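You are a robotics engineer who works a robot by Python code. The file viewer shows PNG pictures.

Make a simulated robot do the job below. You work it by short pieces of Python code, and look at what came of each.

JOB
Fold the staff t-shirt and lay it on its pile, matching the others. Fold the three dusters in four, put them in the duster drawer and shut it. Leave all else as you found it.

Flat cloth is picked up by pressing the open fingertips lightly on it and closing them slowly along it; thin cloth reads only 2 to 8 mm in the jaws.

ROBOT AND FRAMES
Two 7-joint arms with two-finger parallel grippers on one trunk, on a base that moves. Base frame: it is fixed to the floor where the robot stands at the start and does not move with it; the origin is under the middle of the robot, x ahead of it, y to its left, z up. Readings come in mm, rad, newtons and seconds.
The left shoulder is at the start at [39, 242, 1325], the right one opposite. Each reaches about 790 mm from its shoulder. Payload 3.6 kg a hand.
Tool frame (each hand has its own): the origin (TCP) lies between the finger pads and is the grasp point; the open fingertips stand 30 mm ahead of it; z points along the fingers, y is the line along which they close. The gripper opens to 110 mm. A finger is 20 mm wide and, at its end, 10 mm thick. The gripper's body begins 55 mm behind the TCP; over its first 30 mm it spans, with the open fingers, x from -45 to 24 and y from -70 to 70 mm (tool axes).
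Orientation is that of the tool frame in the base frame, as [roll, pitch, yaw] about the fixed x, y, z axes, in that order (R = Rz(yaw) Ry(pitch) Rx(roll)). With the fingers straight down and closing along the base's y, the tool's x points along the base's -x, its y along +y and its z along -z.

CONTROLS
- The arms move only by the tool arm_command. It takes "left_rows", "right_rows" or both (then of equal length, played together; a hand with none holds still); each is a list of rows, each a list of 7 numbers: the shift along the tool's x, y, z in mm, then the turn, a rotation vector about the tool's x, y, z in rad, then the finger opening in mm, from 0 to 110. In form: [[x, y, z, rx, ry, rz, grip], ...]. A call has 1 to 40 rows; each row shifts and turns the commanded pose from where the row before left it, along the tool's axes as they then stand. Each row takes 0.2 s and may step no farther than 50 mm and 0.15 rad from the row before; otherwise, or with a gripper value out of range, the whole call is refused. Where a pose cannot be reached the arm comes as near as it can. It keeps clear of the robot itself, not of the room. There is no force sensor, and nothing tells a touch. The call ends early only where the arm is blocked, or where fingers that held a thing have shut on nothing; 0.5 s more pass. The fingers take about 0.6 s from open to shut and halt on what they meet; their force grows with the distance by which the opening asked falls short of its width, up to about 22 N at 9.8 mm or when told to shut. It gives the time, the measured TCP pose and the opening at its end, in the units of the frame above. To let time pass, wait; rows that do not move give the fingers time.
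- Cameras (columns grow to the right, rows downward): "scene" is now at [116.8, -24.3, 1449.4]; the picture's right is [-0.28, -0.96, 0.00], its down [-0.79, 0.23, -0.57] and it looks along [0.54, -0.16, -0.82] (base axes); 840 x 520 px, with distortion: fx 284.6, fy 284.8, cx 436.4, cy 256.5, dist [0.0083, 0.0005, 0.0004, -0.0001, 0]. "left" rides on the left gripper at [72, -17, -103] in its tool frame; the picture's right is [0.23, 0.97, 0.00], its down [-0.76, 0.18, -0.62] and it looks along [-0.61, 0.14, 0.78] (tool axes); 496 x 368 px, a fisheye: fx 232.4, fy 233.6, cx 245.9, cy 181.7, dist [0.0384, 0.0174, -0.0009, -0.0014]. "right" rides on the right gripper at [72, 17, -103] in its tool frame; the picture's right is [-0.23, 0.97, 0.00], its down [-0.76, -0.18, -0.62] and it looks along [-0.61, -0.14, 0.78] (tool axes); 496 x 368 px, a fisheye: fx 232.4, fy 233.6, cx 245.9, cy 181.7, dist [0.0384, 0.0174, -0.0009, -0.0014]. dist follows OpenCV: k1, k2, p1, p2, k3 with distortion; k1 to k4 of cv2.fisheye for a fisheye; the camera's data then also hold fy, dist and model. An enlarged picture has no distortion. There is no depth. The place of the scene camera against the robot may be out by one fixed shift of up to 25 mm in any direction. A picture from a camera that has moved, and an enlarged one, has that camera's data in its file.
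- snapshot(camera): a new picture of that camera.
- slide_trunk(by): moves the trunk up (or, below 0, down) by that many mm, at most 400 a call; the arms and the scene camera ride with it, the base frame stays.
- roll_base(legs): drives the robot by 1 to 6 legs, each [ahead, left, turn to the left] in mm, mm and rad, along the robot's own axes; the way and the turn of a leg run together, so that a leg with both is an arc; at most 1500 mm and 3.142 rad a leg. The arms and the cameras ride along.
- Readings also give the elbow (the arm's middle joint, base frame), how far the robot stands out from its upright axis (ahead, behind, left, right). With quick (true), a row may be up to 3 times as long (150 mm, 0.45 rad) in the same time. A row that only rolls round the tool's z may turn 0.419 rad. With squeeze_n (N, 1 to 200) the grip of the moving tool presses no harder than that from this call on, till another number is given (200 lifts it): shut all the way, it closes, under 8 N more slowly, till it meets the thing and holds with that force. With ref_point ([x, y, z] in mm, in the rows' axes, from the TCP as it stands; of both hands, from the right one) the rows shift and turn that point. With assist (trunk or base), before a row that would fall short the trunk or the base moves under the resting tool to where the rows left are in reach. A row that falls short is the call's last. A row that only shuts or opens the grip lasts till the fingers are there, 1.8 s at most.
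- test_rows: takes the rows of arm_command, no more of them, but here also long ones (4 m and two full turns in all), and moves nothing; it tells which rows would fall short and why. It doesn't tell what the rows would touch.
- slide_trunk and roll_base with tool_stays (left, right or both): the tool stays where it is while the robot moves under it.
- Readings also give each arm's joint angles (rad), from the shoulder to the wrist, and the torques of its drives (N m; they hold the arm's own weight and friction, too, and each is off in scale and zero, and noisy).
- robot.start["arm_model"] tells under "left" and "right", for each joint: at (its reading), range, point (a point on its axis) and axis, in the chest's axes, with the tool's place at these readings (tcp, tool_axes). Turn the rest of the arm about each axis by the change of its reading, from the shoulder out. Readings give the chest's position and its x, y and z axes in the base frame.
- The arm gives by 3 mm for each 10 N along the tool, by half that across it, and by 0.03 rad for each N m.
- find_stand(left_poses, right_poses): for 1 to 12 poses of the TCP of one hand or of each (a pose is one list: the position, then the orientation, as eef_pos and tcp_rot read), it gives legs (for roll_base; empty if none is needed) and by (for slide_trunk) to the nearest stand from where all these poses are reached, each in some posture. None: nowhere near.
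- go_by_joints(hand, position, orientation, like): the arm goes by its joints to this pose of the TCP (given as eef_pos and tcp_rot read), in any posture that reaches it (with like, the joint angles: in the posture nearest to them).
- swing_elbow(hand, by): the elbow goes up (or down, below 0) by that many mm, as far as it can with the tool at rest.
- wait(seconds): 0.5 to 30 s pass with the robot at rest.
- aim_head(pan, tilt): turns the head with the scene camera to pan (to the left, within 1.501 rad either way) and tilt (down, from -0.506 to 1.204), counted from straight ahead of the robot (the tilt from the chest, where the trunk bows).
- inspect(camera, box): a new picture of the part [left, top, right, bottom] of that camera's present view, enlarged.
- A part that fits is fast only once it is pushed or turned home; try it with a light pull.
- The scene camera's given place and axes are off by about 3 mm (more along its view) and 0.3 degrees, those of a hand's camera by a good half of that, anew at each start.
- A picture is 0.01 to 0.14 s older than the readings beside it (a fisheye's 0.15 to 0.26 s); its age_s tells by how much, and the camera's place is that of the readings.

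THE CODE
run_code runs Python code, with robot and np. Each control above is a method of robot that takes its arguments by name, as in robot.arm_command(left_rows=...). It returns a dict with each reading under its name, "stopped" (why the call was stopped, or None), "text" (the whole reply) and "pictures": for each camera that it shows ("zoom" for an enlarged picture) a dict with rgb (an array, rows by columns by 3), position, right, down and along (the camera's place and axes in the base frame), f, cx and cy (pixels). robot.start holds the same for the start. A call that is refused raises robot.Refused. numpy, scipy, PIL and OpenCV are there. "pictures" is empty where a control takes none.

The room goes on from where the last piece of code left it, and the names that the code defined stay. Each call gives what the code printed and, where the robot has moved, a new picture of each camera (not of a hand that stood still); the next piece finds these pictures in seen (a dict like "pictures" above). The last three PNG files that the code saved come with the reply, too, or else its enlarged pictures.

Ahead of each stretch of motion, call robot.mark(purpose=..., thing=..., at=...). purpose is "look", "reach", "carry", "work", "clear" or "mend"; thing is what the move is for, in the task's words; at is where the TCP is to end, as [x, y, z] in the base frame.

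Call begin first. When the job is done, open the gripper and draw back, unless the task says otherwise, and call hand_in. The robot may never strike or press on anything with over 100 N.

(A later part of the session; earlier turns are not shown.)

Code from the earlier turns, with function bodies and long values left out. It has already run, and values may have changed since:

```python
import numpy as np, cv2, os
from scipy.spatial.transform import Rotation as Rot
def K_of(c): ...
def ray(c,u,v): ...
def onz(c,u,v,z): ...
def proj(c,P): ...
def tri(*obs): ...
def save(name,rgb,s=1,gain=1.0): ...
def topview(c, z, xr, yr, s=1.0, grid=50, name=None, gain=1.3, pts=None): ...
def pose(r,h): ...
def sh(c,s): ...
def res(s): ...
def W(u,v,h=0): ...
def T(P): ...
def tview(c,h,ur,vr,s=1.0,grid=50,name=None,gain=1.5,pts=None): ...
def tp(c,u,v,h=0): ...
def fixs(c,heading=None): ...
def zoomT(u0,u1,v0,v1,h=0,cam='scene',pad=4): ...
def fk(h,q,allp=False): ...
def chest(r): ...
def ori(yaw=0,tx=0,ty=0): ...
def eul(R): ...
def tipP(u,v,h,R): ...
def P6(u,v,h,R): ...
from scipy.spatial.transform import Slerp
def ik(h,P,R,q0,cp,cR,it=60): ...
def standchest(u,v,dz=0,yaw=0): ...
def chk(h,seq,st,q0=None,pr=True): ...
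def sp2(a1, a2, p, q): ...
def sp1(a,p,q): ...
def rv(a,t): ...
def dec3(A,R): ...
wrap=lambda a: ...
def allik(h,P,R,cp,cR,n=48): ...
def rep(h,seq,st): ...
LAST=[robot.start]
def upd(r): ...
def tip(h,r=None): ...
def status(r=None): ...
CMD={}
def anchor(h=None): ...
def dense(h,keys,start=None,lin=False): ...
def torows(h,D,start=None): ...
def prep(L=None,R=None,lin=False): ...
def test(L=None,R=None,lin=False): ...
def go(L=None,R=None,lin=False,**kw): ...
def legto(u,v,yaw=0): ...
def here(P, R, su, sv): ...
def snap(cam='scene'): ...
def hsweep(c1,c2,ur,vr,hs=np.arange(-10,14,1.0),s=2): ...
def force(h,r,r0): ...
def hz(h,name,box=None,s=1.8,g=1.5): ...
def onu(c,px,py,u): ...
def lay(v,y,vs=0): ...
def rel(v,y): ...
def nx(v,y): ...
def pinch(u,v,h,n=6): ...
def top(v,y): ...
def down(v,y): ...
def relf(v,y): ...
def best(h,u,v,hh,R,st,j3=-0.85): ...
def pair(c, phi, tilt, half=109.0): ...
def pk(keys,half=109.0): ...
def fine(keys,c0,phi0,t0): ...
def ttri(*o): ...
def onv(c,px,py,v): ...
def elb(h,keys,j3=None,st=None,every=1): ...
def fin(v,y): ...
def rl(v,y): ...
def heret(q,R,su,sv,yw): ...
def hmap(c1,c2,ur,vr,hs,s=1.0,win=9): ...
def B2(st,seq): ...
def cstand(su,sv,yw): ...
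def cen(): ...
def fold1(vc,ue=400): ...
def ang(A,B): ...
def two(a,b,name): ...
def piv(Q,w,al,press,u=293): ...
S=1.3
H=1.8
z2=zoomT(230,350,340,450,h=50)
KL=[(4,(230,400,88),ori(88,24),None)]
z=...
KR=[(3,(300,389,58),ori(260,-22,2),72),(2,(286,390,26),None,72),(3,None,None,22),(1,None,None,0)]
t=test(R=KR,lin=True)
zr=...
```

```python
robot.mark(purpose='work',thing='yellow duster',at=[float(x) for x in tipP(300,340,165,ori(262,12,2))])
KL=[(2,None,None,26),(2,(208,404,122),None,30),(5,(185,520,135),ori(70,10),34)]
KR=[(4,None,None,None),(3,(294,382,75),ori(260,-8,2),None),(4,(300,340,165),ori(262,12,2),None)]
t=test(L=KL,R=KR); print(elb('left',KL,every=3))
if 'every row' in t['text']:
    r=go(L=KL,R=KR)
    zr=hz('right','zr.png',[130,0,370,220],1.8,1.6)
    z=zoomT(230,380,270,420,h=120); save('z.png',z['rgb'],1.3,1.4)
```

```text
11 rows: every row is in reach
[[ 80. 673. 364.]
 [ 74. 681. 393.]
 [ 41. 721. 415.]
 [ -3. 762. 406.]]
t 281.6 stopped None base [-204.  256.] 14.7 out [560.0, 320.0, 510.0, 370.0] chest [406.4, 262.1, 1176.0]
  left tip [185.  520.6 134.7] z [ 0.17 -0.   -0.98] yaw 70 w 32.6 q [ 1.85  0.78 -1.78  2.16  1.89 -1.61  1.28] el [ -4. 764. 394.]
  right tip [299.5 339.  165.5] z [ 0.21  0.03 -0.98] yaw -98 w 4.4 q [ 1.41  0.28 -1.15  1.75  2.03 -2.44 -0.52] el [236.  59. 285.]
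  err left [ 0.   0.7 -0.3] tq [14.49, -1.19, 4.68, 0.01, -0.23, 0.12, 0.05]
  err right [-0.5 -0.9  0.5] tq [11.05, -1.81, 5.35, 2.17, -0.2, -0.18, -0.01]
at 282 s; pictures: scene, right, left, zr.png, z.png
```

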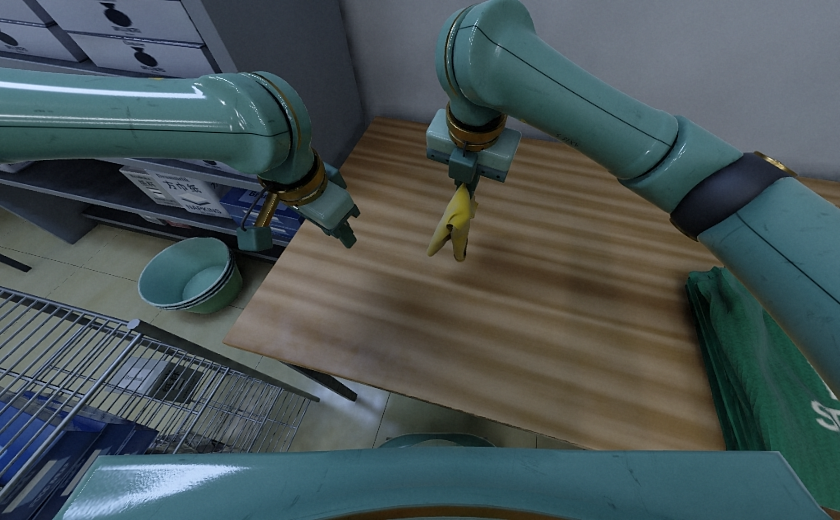

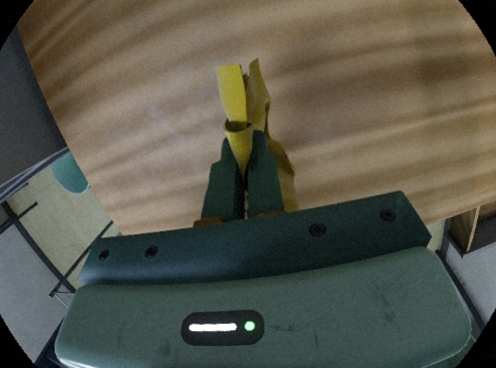

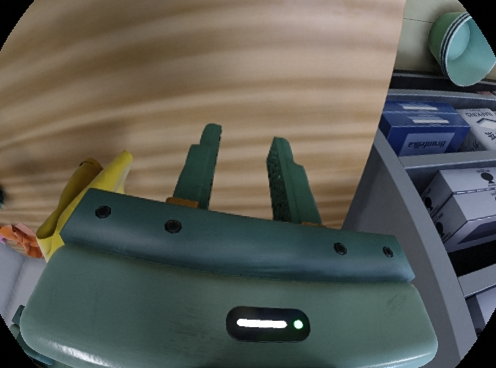

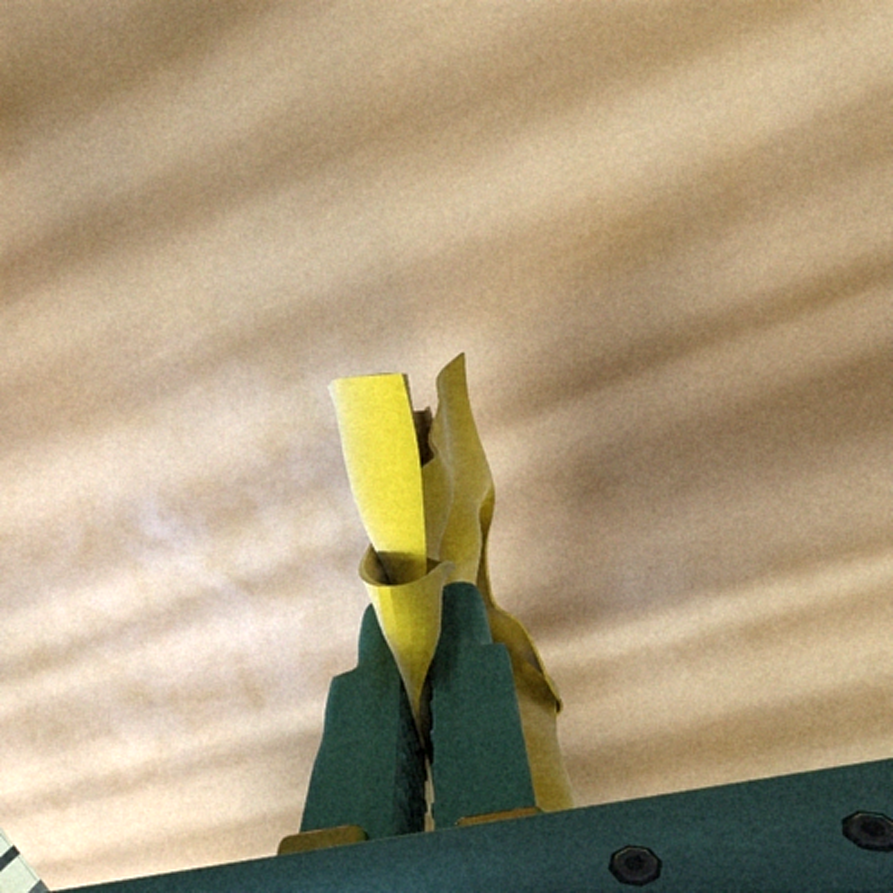

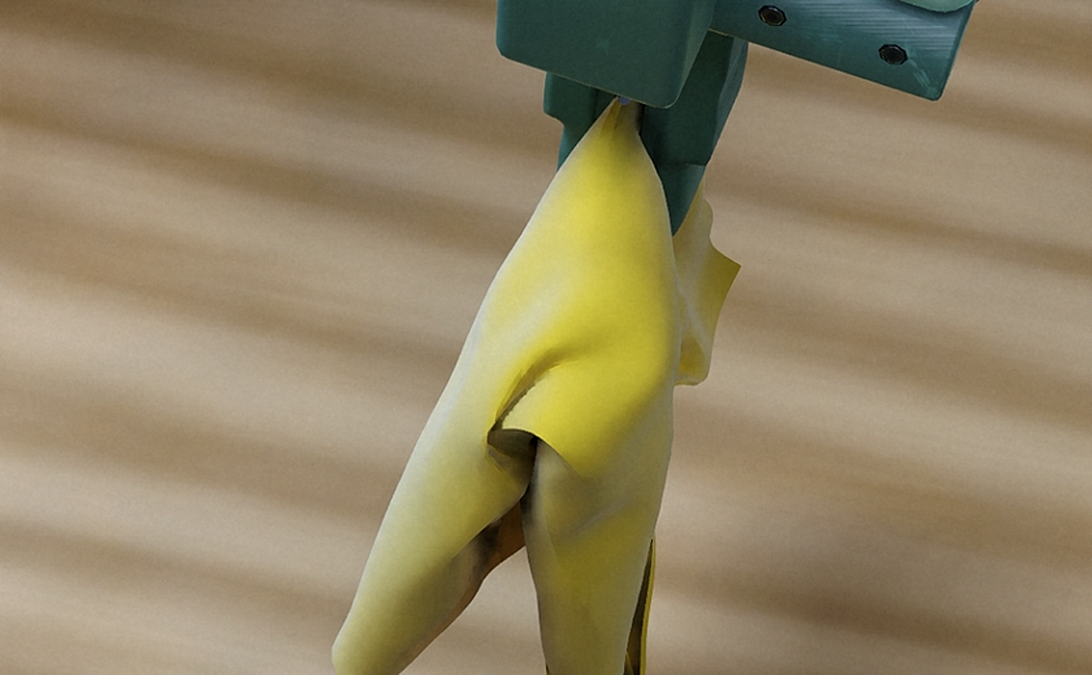

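```python
zl=hz('left','zl.png',[20,130,150,270],1.8,1.6)
z=fixs(robot.inspect(camera='scene',box=[400,175,510,275])['pictures']['zoom']); save('z.png',z['rgb'],1.4,1.5)
sc=snap('scene'); l=snap('left'); rr=snap('right')
print(ttri((sc,430,254),(l,128,155)), ttri((sc,460,260),(l,88,160)))
```

```text
(array([235., 378.,  66.]), [0.2, 0.2]) (array([231., 323.,  71.]), [1.6, 1.6])
at 283 s; pictures: zl.png, z.png
```

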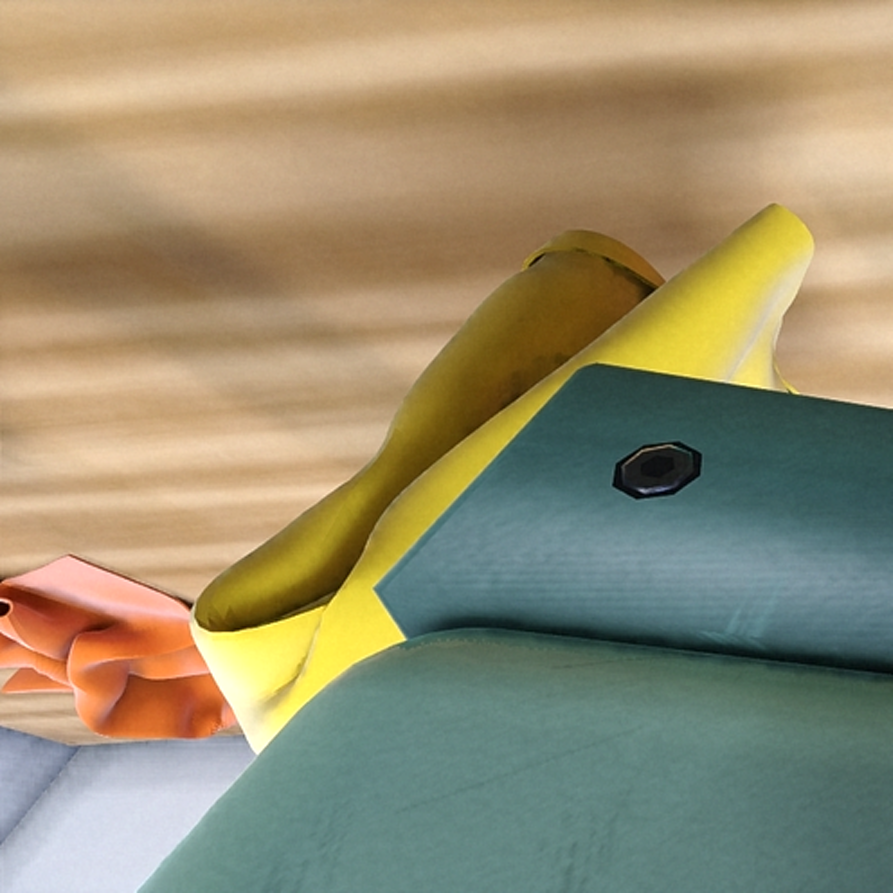

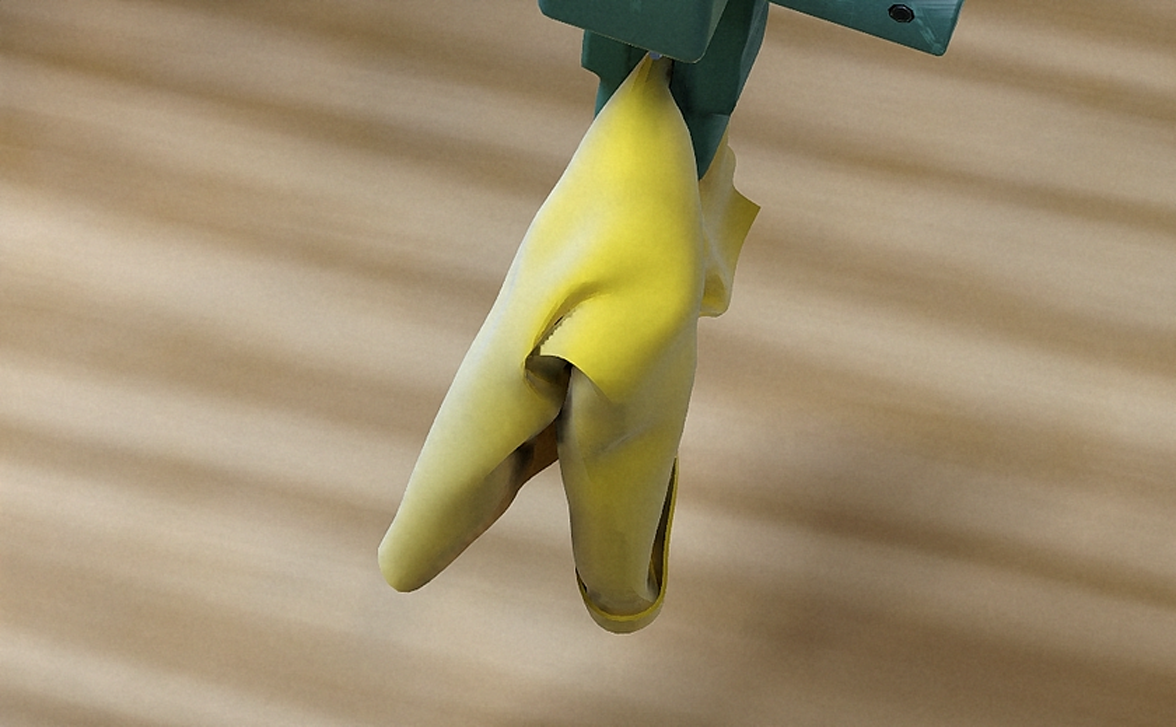

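```python
DS=(-300,200,-35)
st=cstand(*DS)
Rd=ori(270,12,0)
B2(st,[('right',(-88,-130,165),Rd),('right',(-88,-130,0),Rd),('right',(-88,-250,-60),Rd),('right',(-88,-390,-103),ori(270,12,6))])
q,Rq=heret((-88,-130,165),Rd,*DS); print(q)
K=[(8,tuple(q),Rq,None)]
t=test(R=K); print(elb('right',K,every=2))
```

```text
(-88, -130, 165) r D=253 m=0.43 q[ 1.2  0.7 -0.9  2.5  2.2 -2.4 -1.3] el[-306. -327.  257.] v-range [-352. -327.]
   (-88, -130, 0) r D=297 m=0.69 q[ 0.5  0.7 -0.8  2.3  1.4 -2.2 -1.9] el[-385. -248.  134.] v-range [-342. -129.]
   (-88, -250, -60) r D=382 m=0.55 q[ 0.6  0.9 -0.9  2.   1.3 -1.6 -2.4] el[-419. -290.  184.] v-range [-344. -125.]
   (-88, -390, -103) r D=511 m=0.27 q[ 0.6  0.   0.6  1.3  0.7 -2.1  2.7] el[-252. -149.  102.] v-range [-149. -131.]
[184.48476039 203.6860729  165.        ]
8 rows: every row is in reach
[[ 234.   40.  280.]
 [ 232.   -3.  285.]
 [ 222.  -42.  281.]
 [ 209.  -84.  291.]
 [ 200. -104.  296.]]
at 283 s; pictures: scene
```

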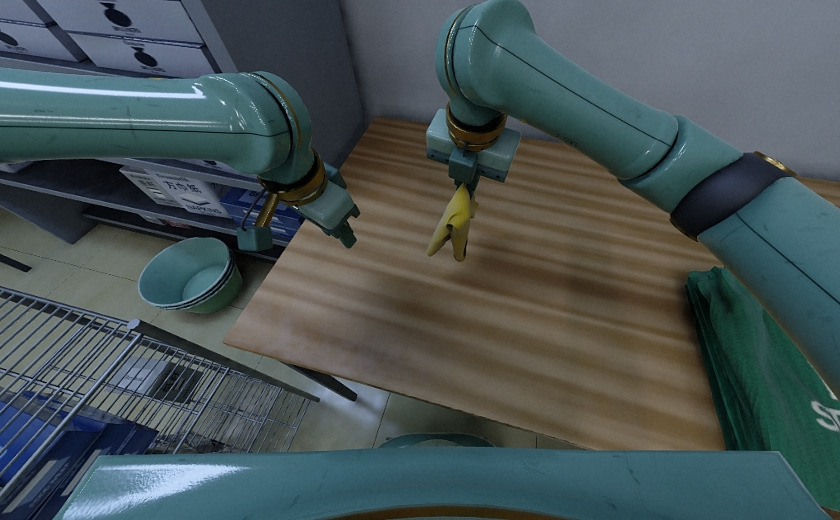

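```python
def lst(h,q,R,st):
    s,D=allik(h,tipP(*q,R),R,*st,n=48)
    s=[x for x in s if x[0][5]<0 and x[1]>0.1 and 0.3<x[0][1]<1.4 and x[0][2]<0]
    print(q,round(D)); 
    for x in sorted(s,key=lambda x:x[0][2])[::2]: print('     ',x[0].round(2),round(x[1],2),T(x[2]).round())
for DS in [(-330,200,-35),(-380,150,-20)]:
    st=cstand(*DS); print(DS)
    for q,R in [((-88,-150,0),Rd),((-88,-390,-103),ori(270,12,6))]: lst('right',q,R,st)
```

```text
(-330, 200, -35)
(-88, -150, 0) 328
      [ 1.95  0.55 -2.43  2.19  1.23 -0.9  -1.67] 0.13 [-263. -321.  410.]
      [ 1.74  0.71 -2.18  2.19  1.31 -1.14 -1.76] 0.39 [-300. -339.  358.]
      [ 1.46  0.8  -1.85  2.19  1.36 -1.39 -1.83] 0.72 [-333. -341.  302.]
      [ 1.14  0.82 -1.48  2.19  1.4  -1.64 -1.88] 1.09 [-361. -326.  244.]
      [ 0.83  0.76 -1.12  2.19  1.42 -1.88 -1.93] 0.98 [-382. -297.  189.]
      [ 0.59  0.64 -0.83  2.19  1.43 -2.13 -1.97] 0.74 [-393. -254.  140.]
      [ 0.42  0.47 -0.6   2.19  1.43 -2.36 -2.02] 0.5 [-395. -201.  101.]
(-88, -390, -103) 526
      [ 1.6   0.75 -2.34  1.22  2.28 -0.66  2.87] 0.14 [-321. -341.  320.]
(-380, 150, -20)
(-88, -150, 0) 300
      [ 1.9   0.7  -2.41  2.29  1.17 -1.07 -1.37] 0.16 [-214. -365.  392.]
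      [ 1.65  0.85 -2.11  2.29  1.26 -1.31 -1.48] 0.46 [-251. -384.  338.]
      [ 1.3   0.93 -1.71  2.29  1.31 -1.55 -1.56] 0.85 [-287. -386.  280.]
      [ 0.92  0.91 -1.28  2.29  1.36 -1.79 -1.63] 1.08 [-320. -371.  223.]
      [ 0.61  0.8  -0.92  2.29  1.39 -2.02 -1.69] 0.84 [-347. -340.  169.]
      [ 0.39  0.64 -0.65  2.29  1.4  -2.26 -1.75] 0.6 [-367. -294.  123.]
      [ 0.25  0.44 -0.45  2.29  1.41 -2.48 -1.81] 0.38 [-379. -237.   88.]
(-88, -390, -103) 477
      [ 0.59  1.08 -0.86  1.51  1.57 -1.16 -2.9 ] 0.1 [-396. -382.  228.]
at 283 s; pictures: none, as the robot has not moved
```

```python
DS=(-330,200,-35); st=cstand(*DS); Rd=ori(90,-10,0)
for q,R in [((-92,-320,0),Rd),((-92,-400,0),Rd),((-92,-105,-103),ori(90,-10,-6))]: print(q,best('right',*q,R,st,-1.2))
q,Rq=heret((-92,-290,170),ori(90,-8,-8),*DS); print(q, ang(CMD['right'][1],Rq))
K=[(7,(318,235,172),Slerp([0,1],Rot.from_matrix([CMD['right'][1],Rq]))(0.46).as_matrix(),None),(8,tuple(q),Rq,None)]
t=test(R=K)
if 'every row' in t['text']:
    robot.mark(purpose='carry',thing='yellow duster',at=[float(x) for x in tipP(-92,-105,-103,Rd)])
    r=go(R=K)
    r=upd(robot.roll_base(legs=[legto(*DS)]));anchor();status(r)
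    r=upd(robot.aim_head(pan=-0.45,tilt=1.0))
    z=zoomT(-200,30,-460,-40,h=-60); save('z.png',z['rgb'],1.4,1.6)
```

```text
(-92, -320, 0) r D=471 m=0.77 q[ 1.1  0.8 -1.2  1.5  1.9 -2.1  0.8] el[-342. -322.  242.] v-range [-341. -283.]
(-92, -400, 0) r D=522 m=0.90 q[ 1.2  0.8 -1.3  1.2  1.9 -2.   0.5] el[-330. -329.  264.] v-range [-341. -147.]
(-92, -105, -103) r D=435 m=0.57 q[ 0.7  0.4 -1.2  1.7  1.5 -2.3  1.4] el[-312. -212.  123.] v-range [-270.  -12.]
[323.27539204 119.94145775 170.        ] 121.85863775350822
15 rows: every row is in reach
t 286.4 stopped None base [-204.  256.] 14.7 out [530.0, 320.0, 510.0, 520.0] chest [406.6, 262.2, 1175.0]
  left tip [185.  520.2 135.2] z [ 0.17 -0.   -0.98] yaw 70 w 32.6 q [ 1.85  0.78 -1.77  2.16  1.9  -1.61  1.28] el [ -4. 764. 394.]
  right tip [322.5 119.5 170.2] z [ 0.02 -0.2  -0.98] yaw 140 w 4.4 q [ 1.8   0.84 -1.62  1.88  2.32 -2.18  1.18] el [ 209. -105.  386.]
  err right [-0.7 -0.4  0.2] tq [9.24, -0.47, 5.78, -0.81, -0.2, -0.08, 0.03]
t 289.2 stopped None base [-327.  200.] -34.4 out [530.0, 290.0, 510.0, 520.0] chest [280.0, 152.3, 1174.8]
  left tip [123.7  83.9 135.1] z [ 0.11 -0.13 -0.98] yaw 21 w 32.6 q [ 1.85  0.78 -1.77  2.16  1.9  -1.61  1.28] el [185. 386. 394.]
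  right tip [ -89.  -282.4  169.8] z [-0.14 -0.14 -0.98] yaw 91 w 4.4 q [ 1.8   0.84 -1.62  1.88  2.32 -2.18  1.18] el [-333. -345.  386.]
at 291 s; pictures: scene, right, left, z.png
```

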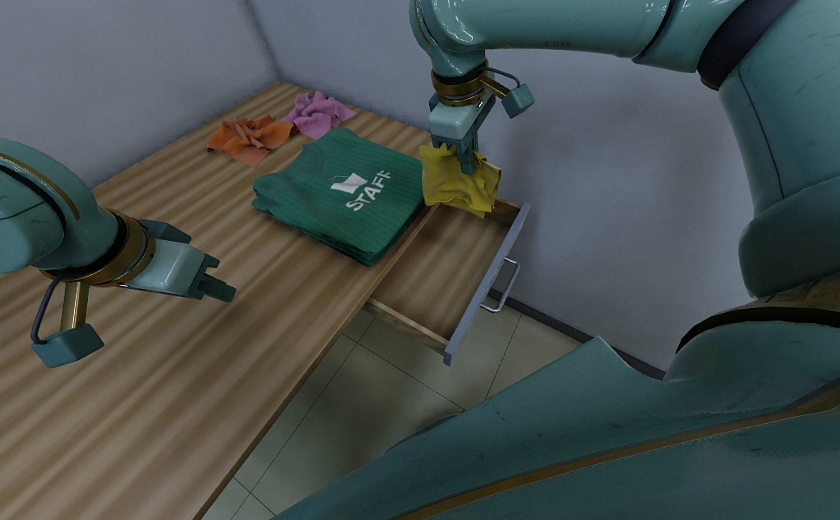

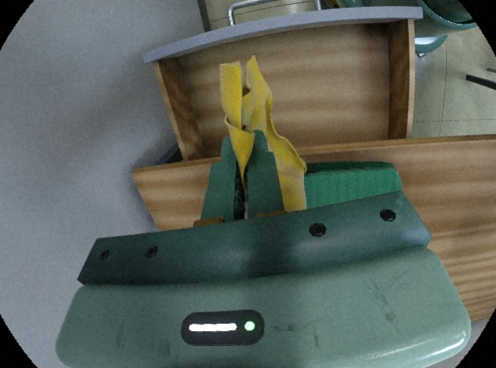

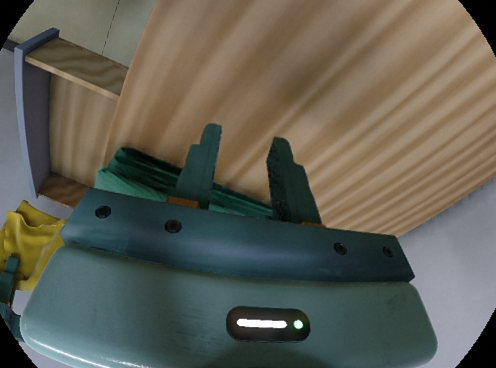

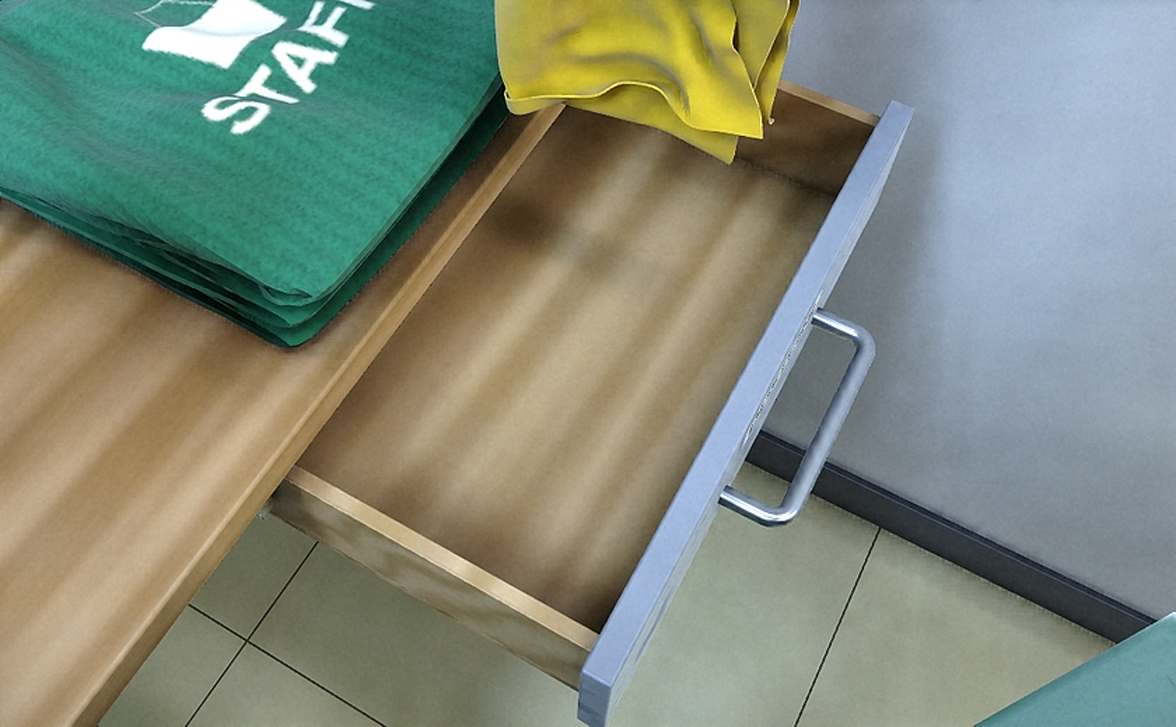

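```python
zr=hz('right','zr.png',[130,0,430,200],1.8,1.5)
zh=fixs(robot.inspect(camera='scene',box=[400,125,520,230])['pictures']['zoom']); save('z2.png',zh['rgb'],1.4,1.5)
rr=snap('right'); S=1.4
print('front top corners',ttri((z,891/S,101/S),(rr,144,63)),ttri((z,580/S,670/S),(rr,422,19)))
for h in (-115,-120,-125,-130): print(h,'right foot',tp(z,836/S,196/S,h),tp(rr,177,56,h),'left foot',tp(rr,387,25,h),tp(rr,389,138,h))
print('table edge',tp(rr,300,149,0),tp(z,400/S,262/S,0))
```

```text
front top corners (array([-173., -479.,  -53.]), [6.4, 6.4]) (array([-171.,  -43.,  -46.]), [1.6, 1.6])
-115 right foot [-159.7 -432.6 -115. ] [-175.7 -448.7 -115. ] left foot [-167.9  -71.8 -115. ] [  40.3  -71.3 -115. ]
-120 right foot [-159.1 -436.8 -120. ] [-176.1 -451.1 -120. ] left foot [-168.2  -69.7 -120. ] [  42.5  -69.2 -120. ]
-125 right foot [-158.6 -441.1 -125. ] [-176.5 -453.5 -125. ] left foot [-168.5  -67.6 -125. ] [  44.6  -67.1 -125. ]
-130 right foot [-158.  -445.4 -130. ] [-176.9 -455.8 -130. ] left foot [-168.8  -65.6 -130. ] [  46.8  -65.1 -130. ]
table edge [  -5.1 -250.8    0. ] [  16.1 -173.5    0. ]
at 291 s; pictures: zr.png, z2.png
```

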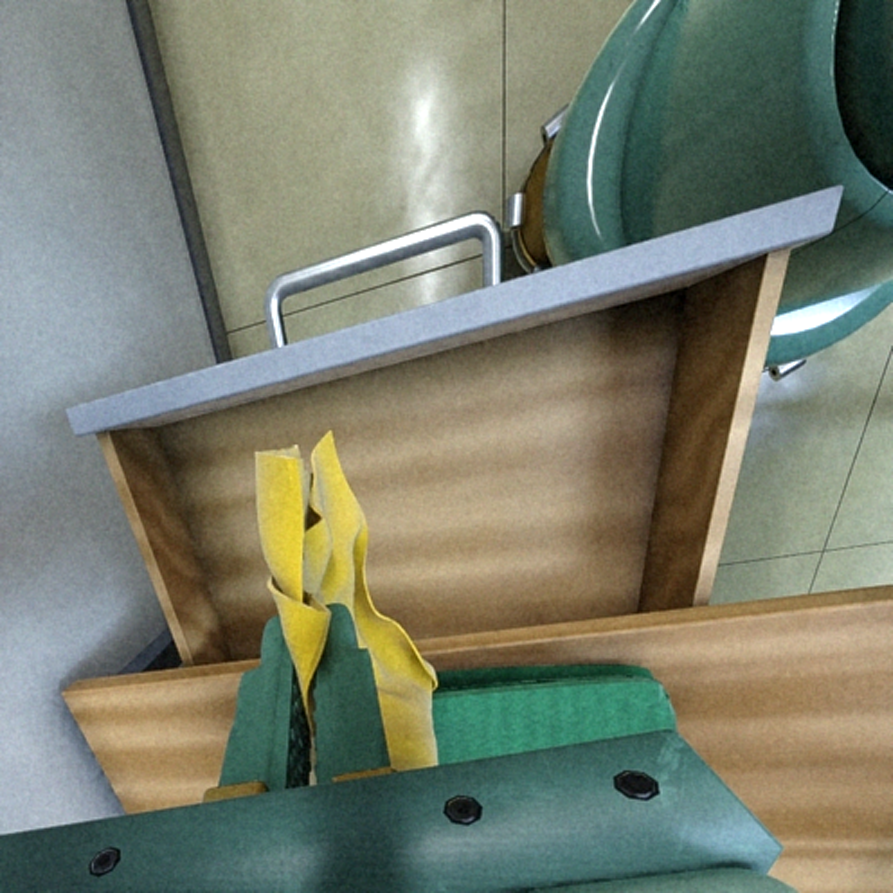

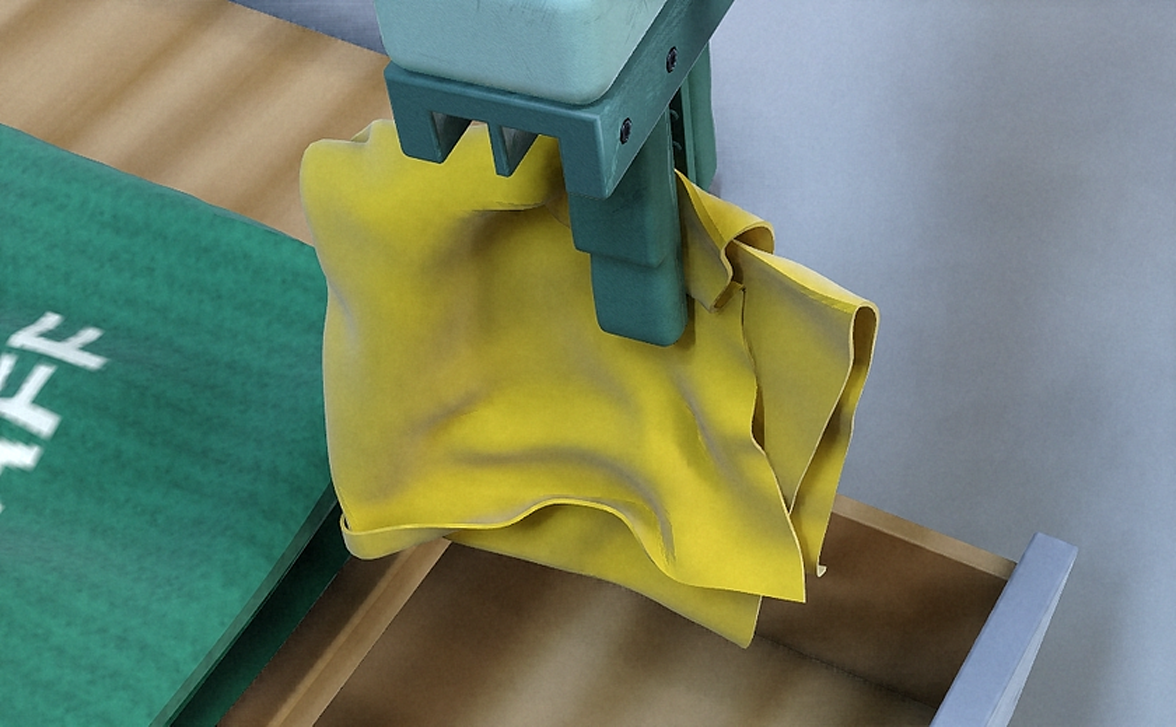

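```python
K=[(5,(-95,-325,10),ori(90,-10,-3),None),(2,(-95,-305,-24),ori(90,-10,-3),None),(2,(-95,-245,-40),None,None),(2,(-95,-180,-68),None,None),(3,(-95,-117,-101),ori(90,-9,-2),None)]
t=test(R=K); print(elb('right',K,every=3))
if 'every row' in t['text']:
    r=go(R=K)
    z=zoomT(-200,30,-330,-40,h=-90); save('z.png',z['rgb'],1.4,1.6)
    zr=hz('right','zr.png',[40,0,400,240],1.8,1.6)
```

```text
14 rows: every row is in reach
[[-338. -346.  359.]
 [-339. -341.  312.]
 [-328. -332.  285.]
 [-307. -314.  251.]
 [-284. -285.  213.]
 [-281. -276.  202.]]
t 293.9 stopped None base [-327.  200.] -34.4 out [480.0, 290.0, 510.0, 430.0] chest [279.7, 151.7, 1175.0]
  left tip [123.3  83.4 135.3] z [ 0.11 -0.13 -0.98] yaw 21 w 32.6 q [ 1.85  0.78 -1.77  2.16  1.9  -1.61  1.28] el [185. 386. 394.]
  right tip [ -95.4 -117.2 -101.3] z [-0.16 -0.03 -0.99] yaw 90 w 4.4 q [ 1.16  0.51 -1.7   1.75  1.59 -1.72  1.26] el [-276. -279.  212.]
  err right [-0.4 -0.2 -0.3] tq [8.5, 0.74, 5.07, 4.38, 0.13, 0.11, 0.03]
at 294 s; pictures: scene, right, z.png, zr.png
```

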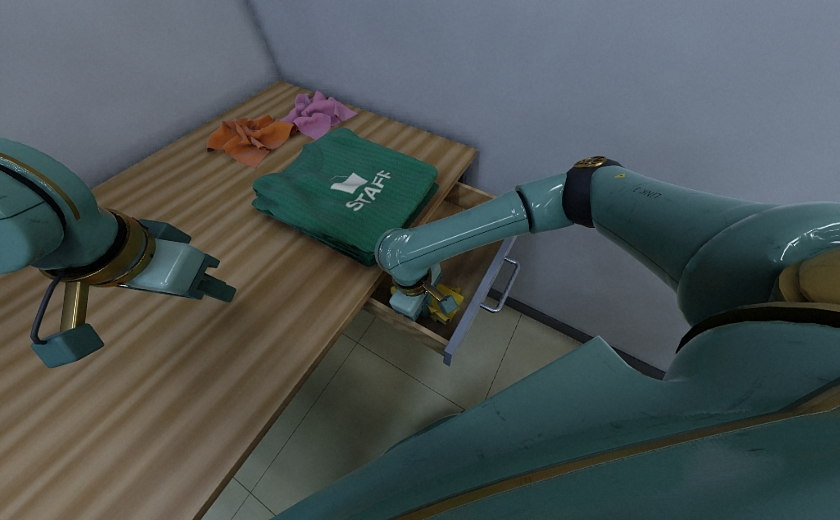

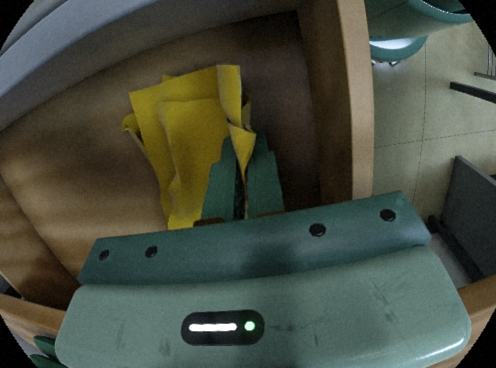

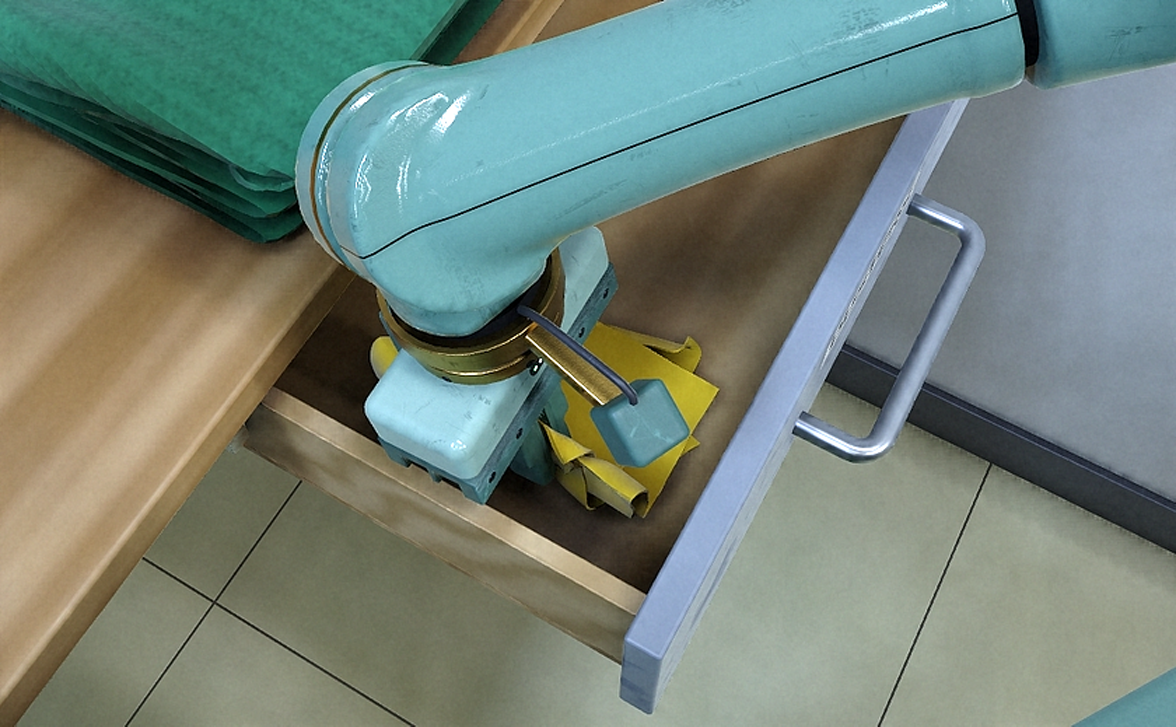

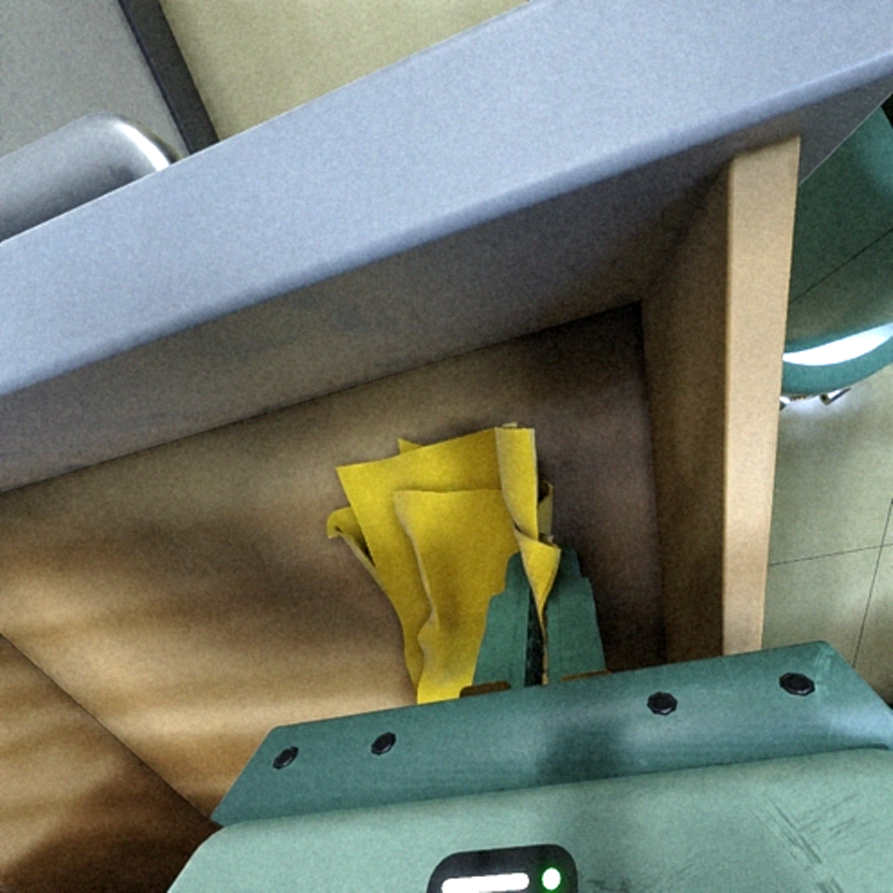

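```python
K=[(2,(-95,-116,-103),None,20),(2,(-95,-104,-84),None,20),(2,(-95,-96,-55),None,22),(3,(-100,-130,50),ori(90,-4,0),30),(4,(-110,-230,150),ori(95,5,0),30)]
t=test(R=K)
if 'every row' in t['text']:
    robot.mark(purpose='clear',thing='yellow duster',at=[float(x) for x in tipP(-110,-230,150,ori(95,5,0))])
    r=go(R=K)
    z=zoomT(-200,30,-300,-40,h=-90); save('z.png',z['rgb'],1.4,1.6)
    zr=hz('right','zr.png',[200,0,440,200],1.8,1.6); tview(zr,-112,(-200,40),(-300,-30),3,20,'t.png',gain=1.8)
```

```text
13 rows: every row is in reach
t 297.2 stopped None base [-327.  200.] -34.4 out [480.0, 290.0, 510.0, 560.0] chest [279.6, 151.7, 1175.8]
  left tip [123.4  83.5 135.1] z [ 0.11 -0.13 -0.98] yaw 21 w 32.6 q [ 1.85  0.78 -1.77  2.16  1.9  -1.61  1.28] el [185. 386. 394.]
  right tip [-110.5 -230.6  150.3] z [ 0.09  0.   -1.  ] yaw 95 w 30.8 q [ 1.59  1.03 -1.42  2.17  2.1  -1.9   1.05] el [-393. -351.  351.]
  err right [-0.5 -0.6  0.3] tq [8.27, 0.6, 5.45, 0.26, -0.2, -0.03, 0.04]
at 297 s; pictures: scene, right, z.png, zr.png, t.png
```

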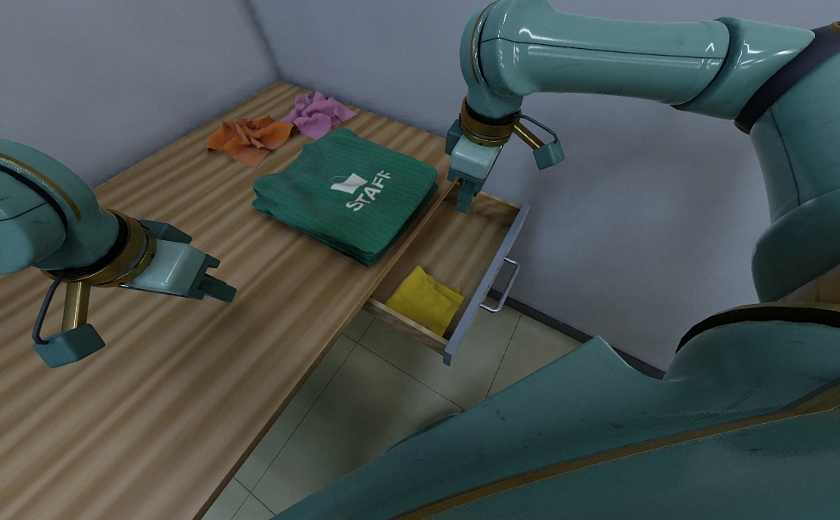

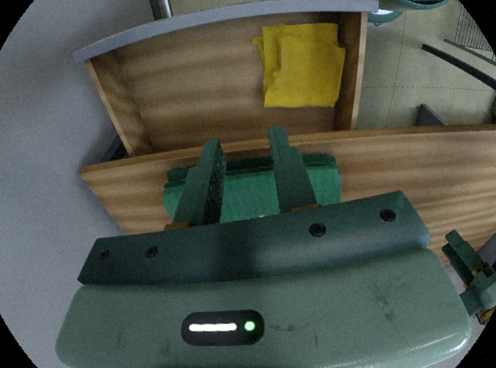

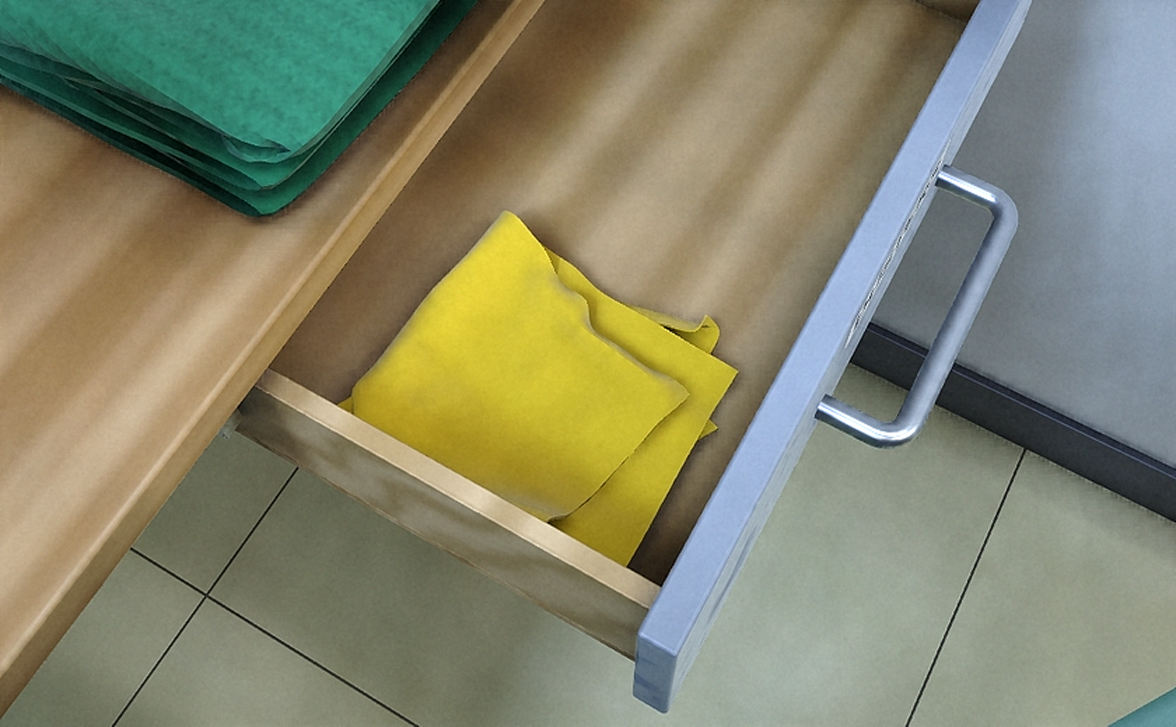

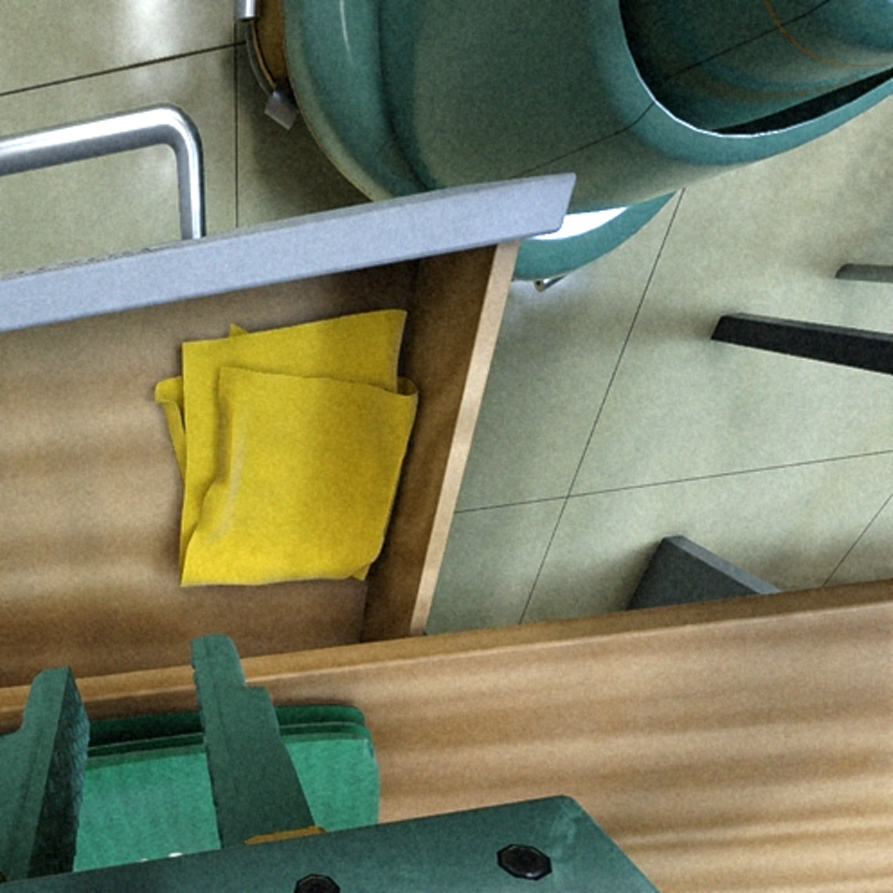

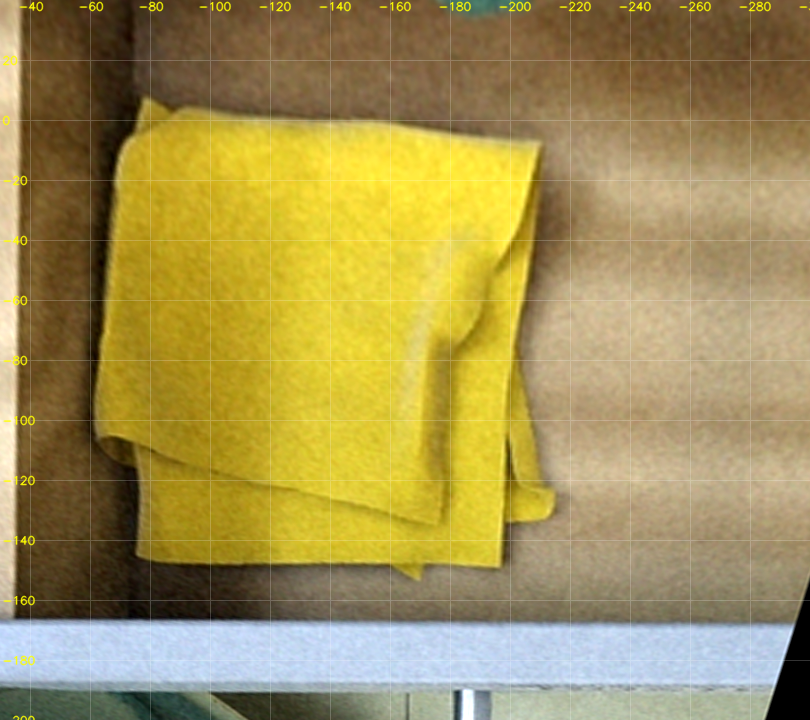

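```python
import cv2
rr=snap('right'); im=cv2.resize(np.clip(rr['rgb']*1.5,0,255).astype(np.uint8),None,fx=2.4,fy=2.4,interpolation=cv2.INTER_CUBIC)
x,y,a=LAST[0]['robot x, y, heading']
for zz,col in((500,(255,0,0)),(700,(255,255,0)),(800,(0,255,255))):
    for rad in(110,150):
        P=[[x+rad*np.cos(t),y+rad*np.sin(t),zz] for t in np.linspace(0,6.28,60)]
        for p in proj(rr,P): cv2.circle(im,(int(p[0]*2.4),int(p[1]*2.4)),2,col,-1)
save('r.png',im)
l=snap('left'); save('l.png',l['rgb'],2,1.5)
zo=zoomT(380,680,-549,-120,h=10); save('z.png',zo['rgb'],1.6,1.5)
```

```text
at 297 s; pictures: r.png, l.png, z.png
```

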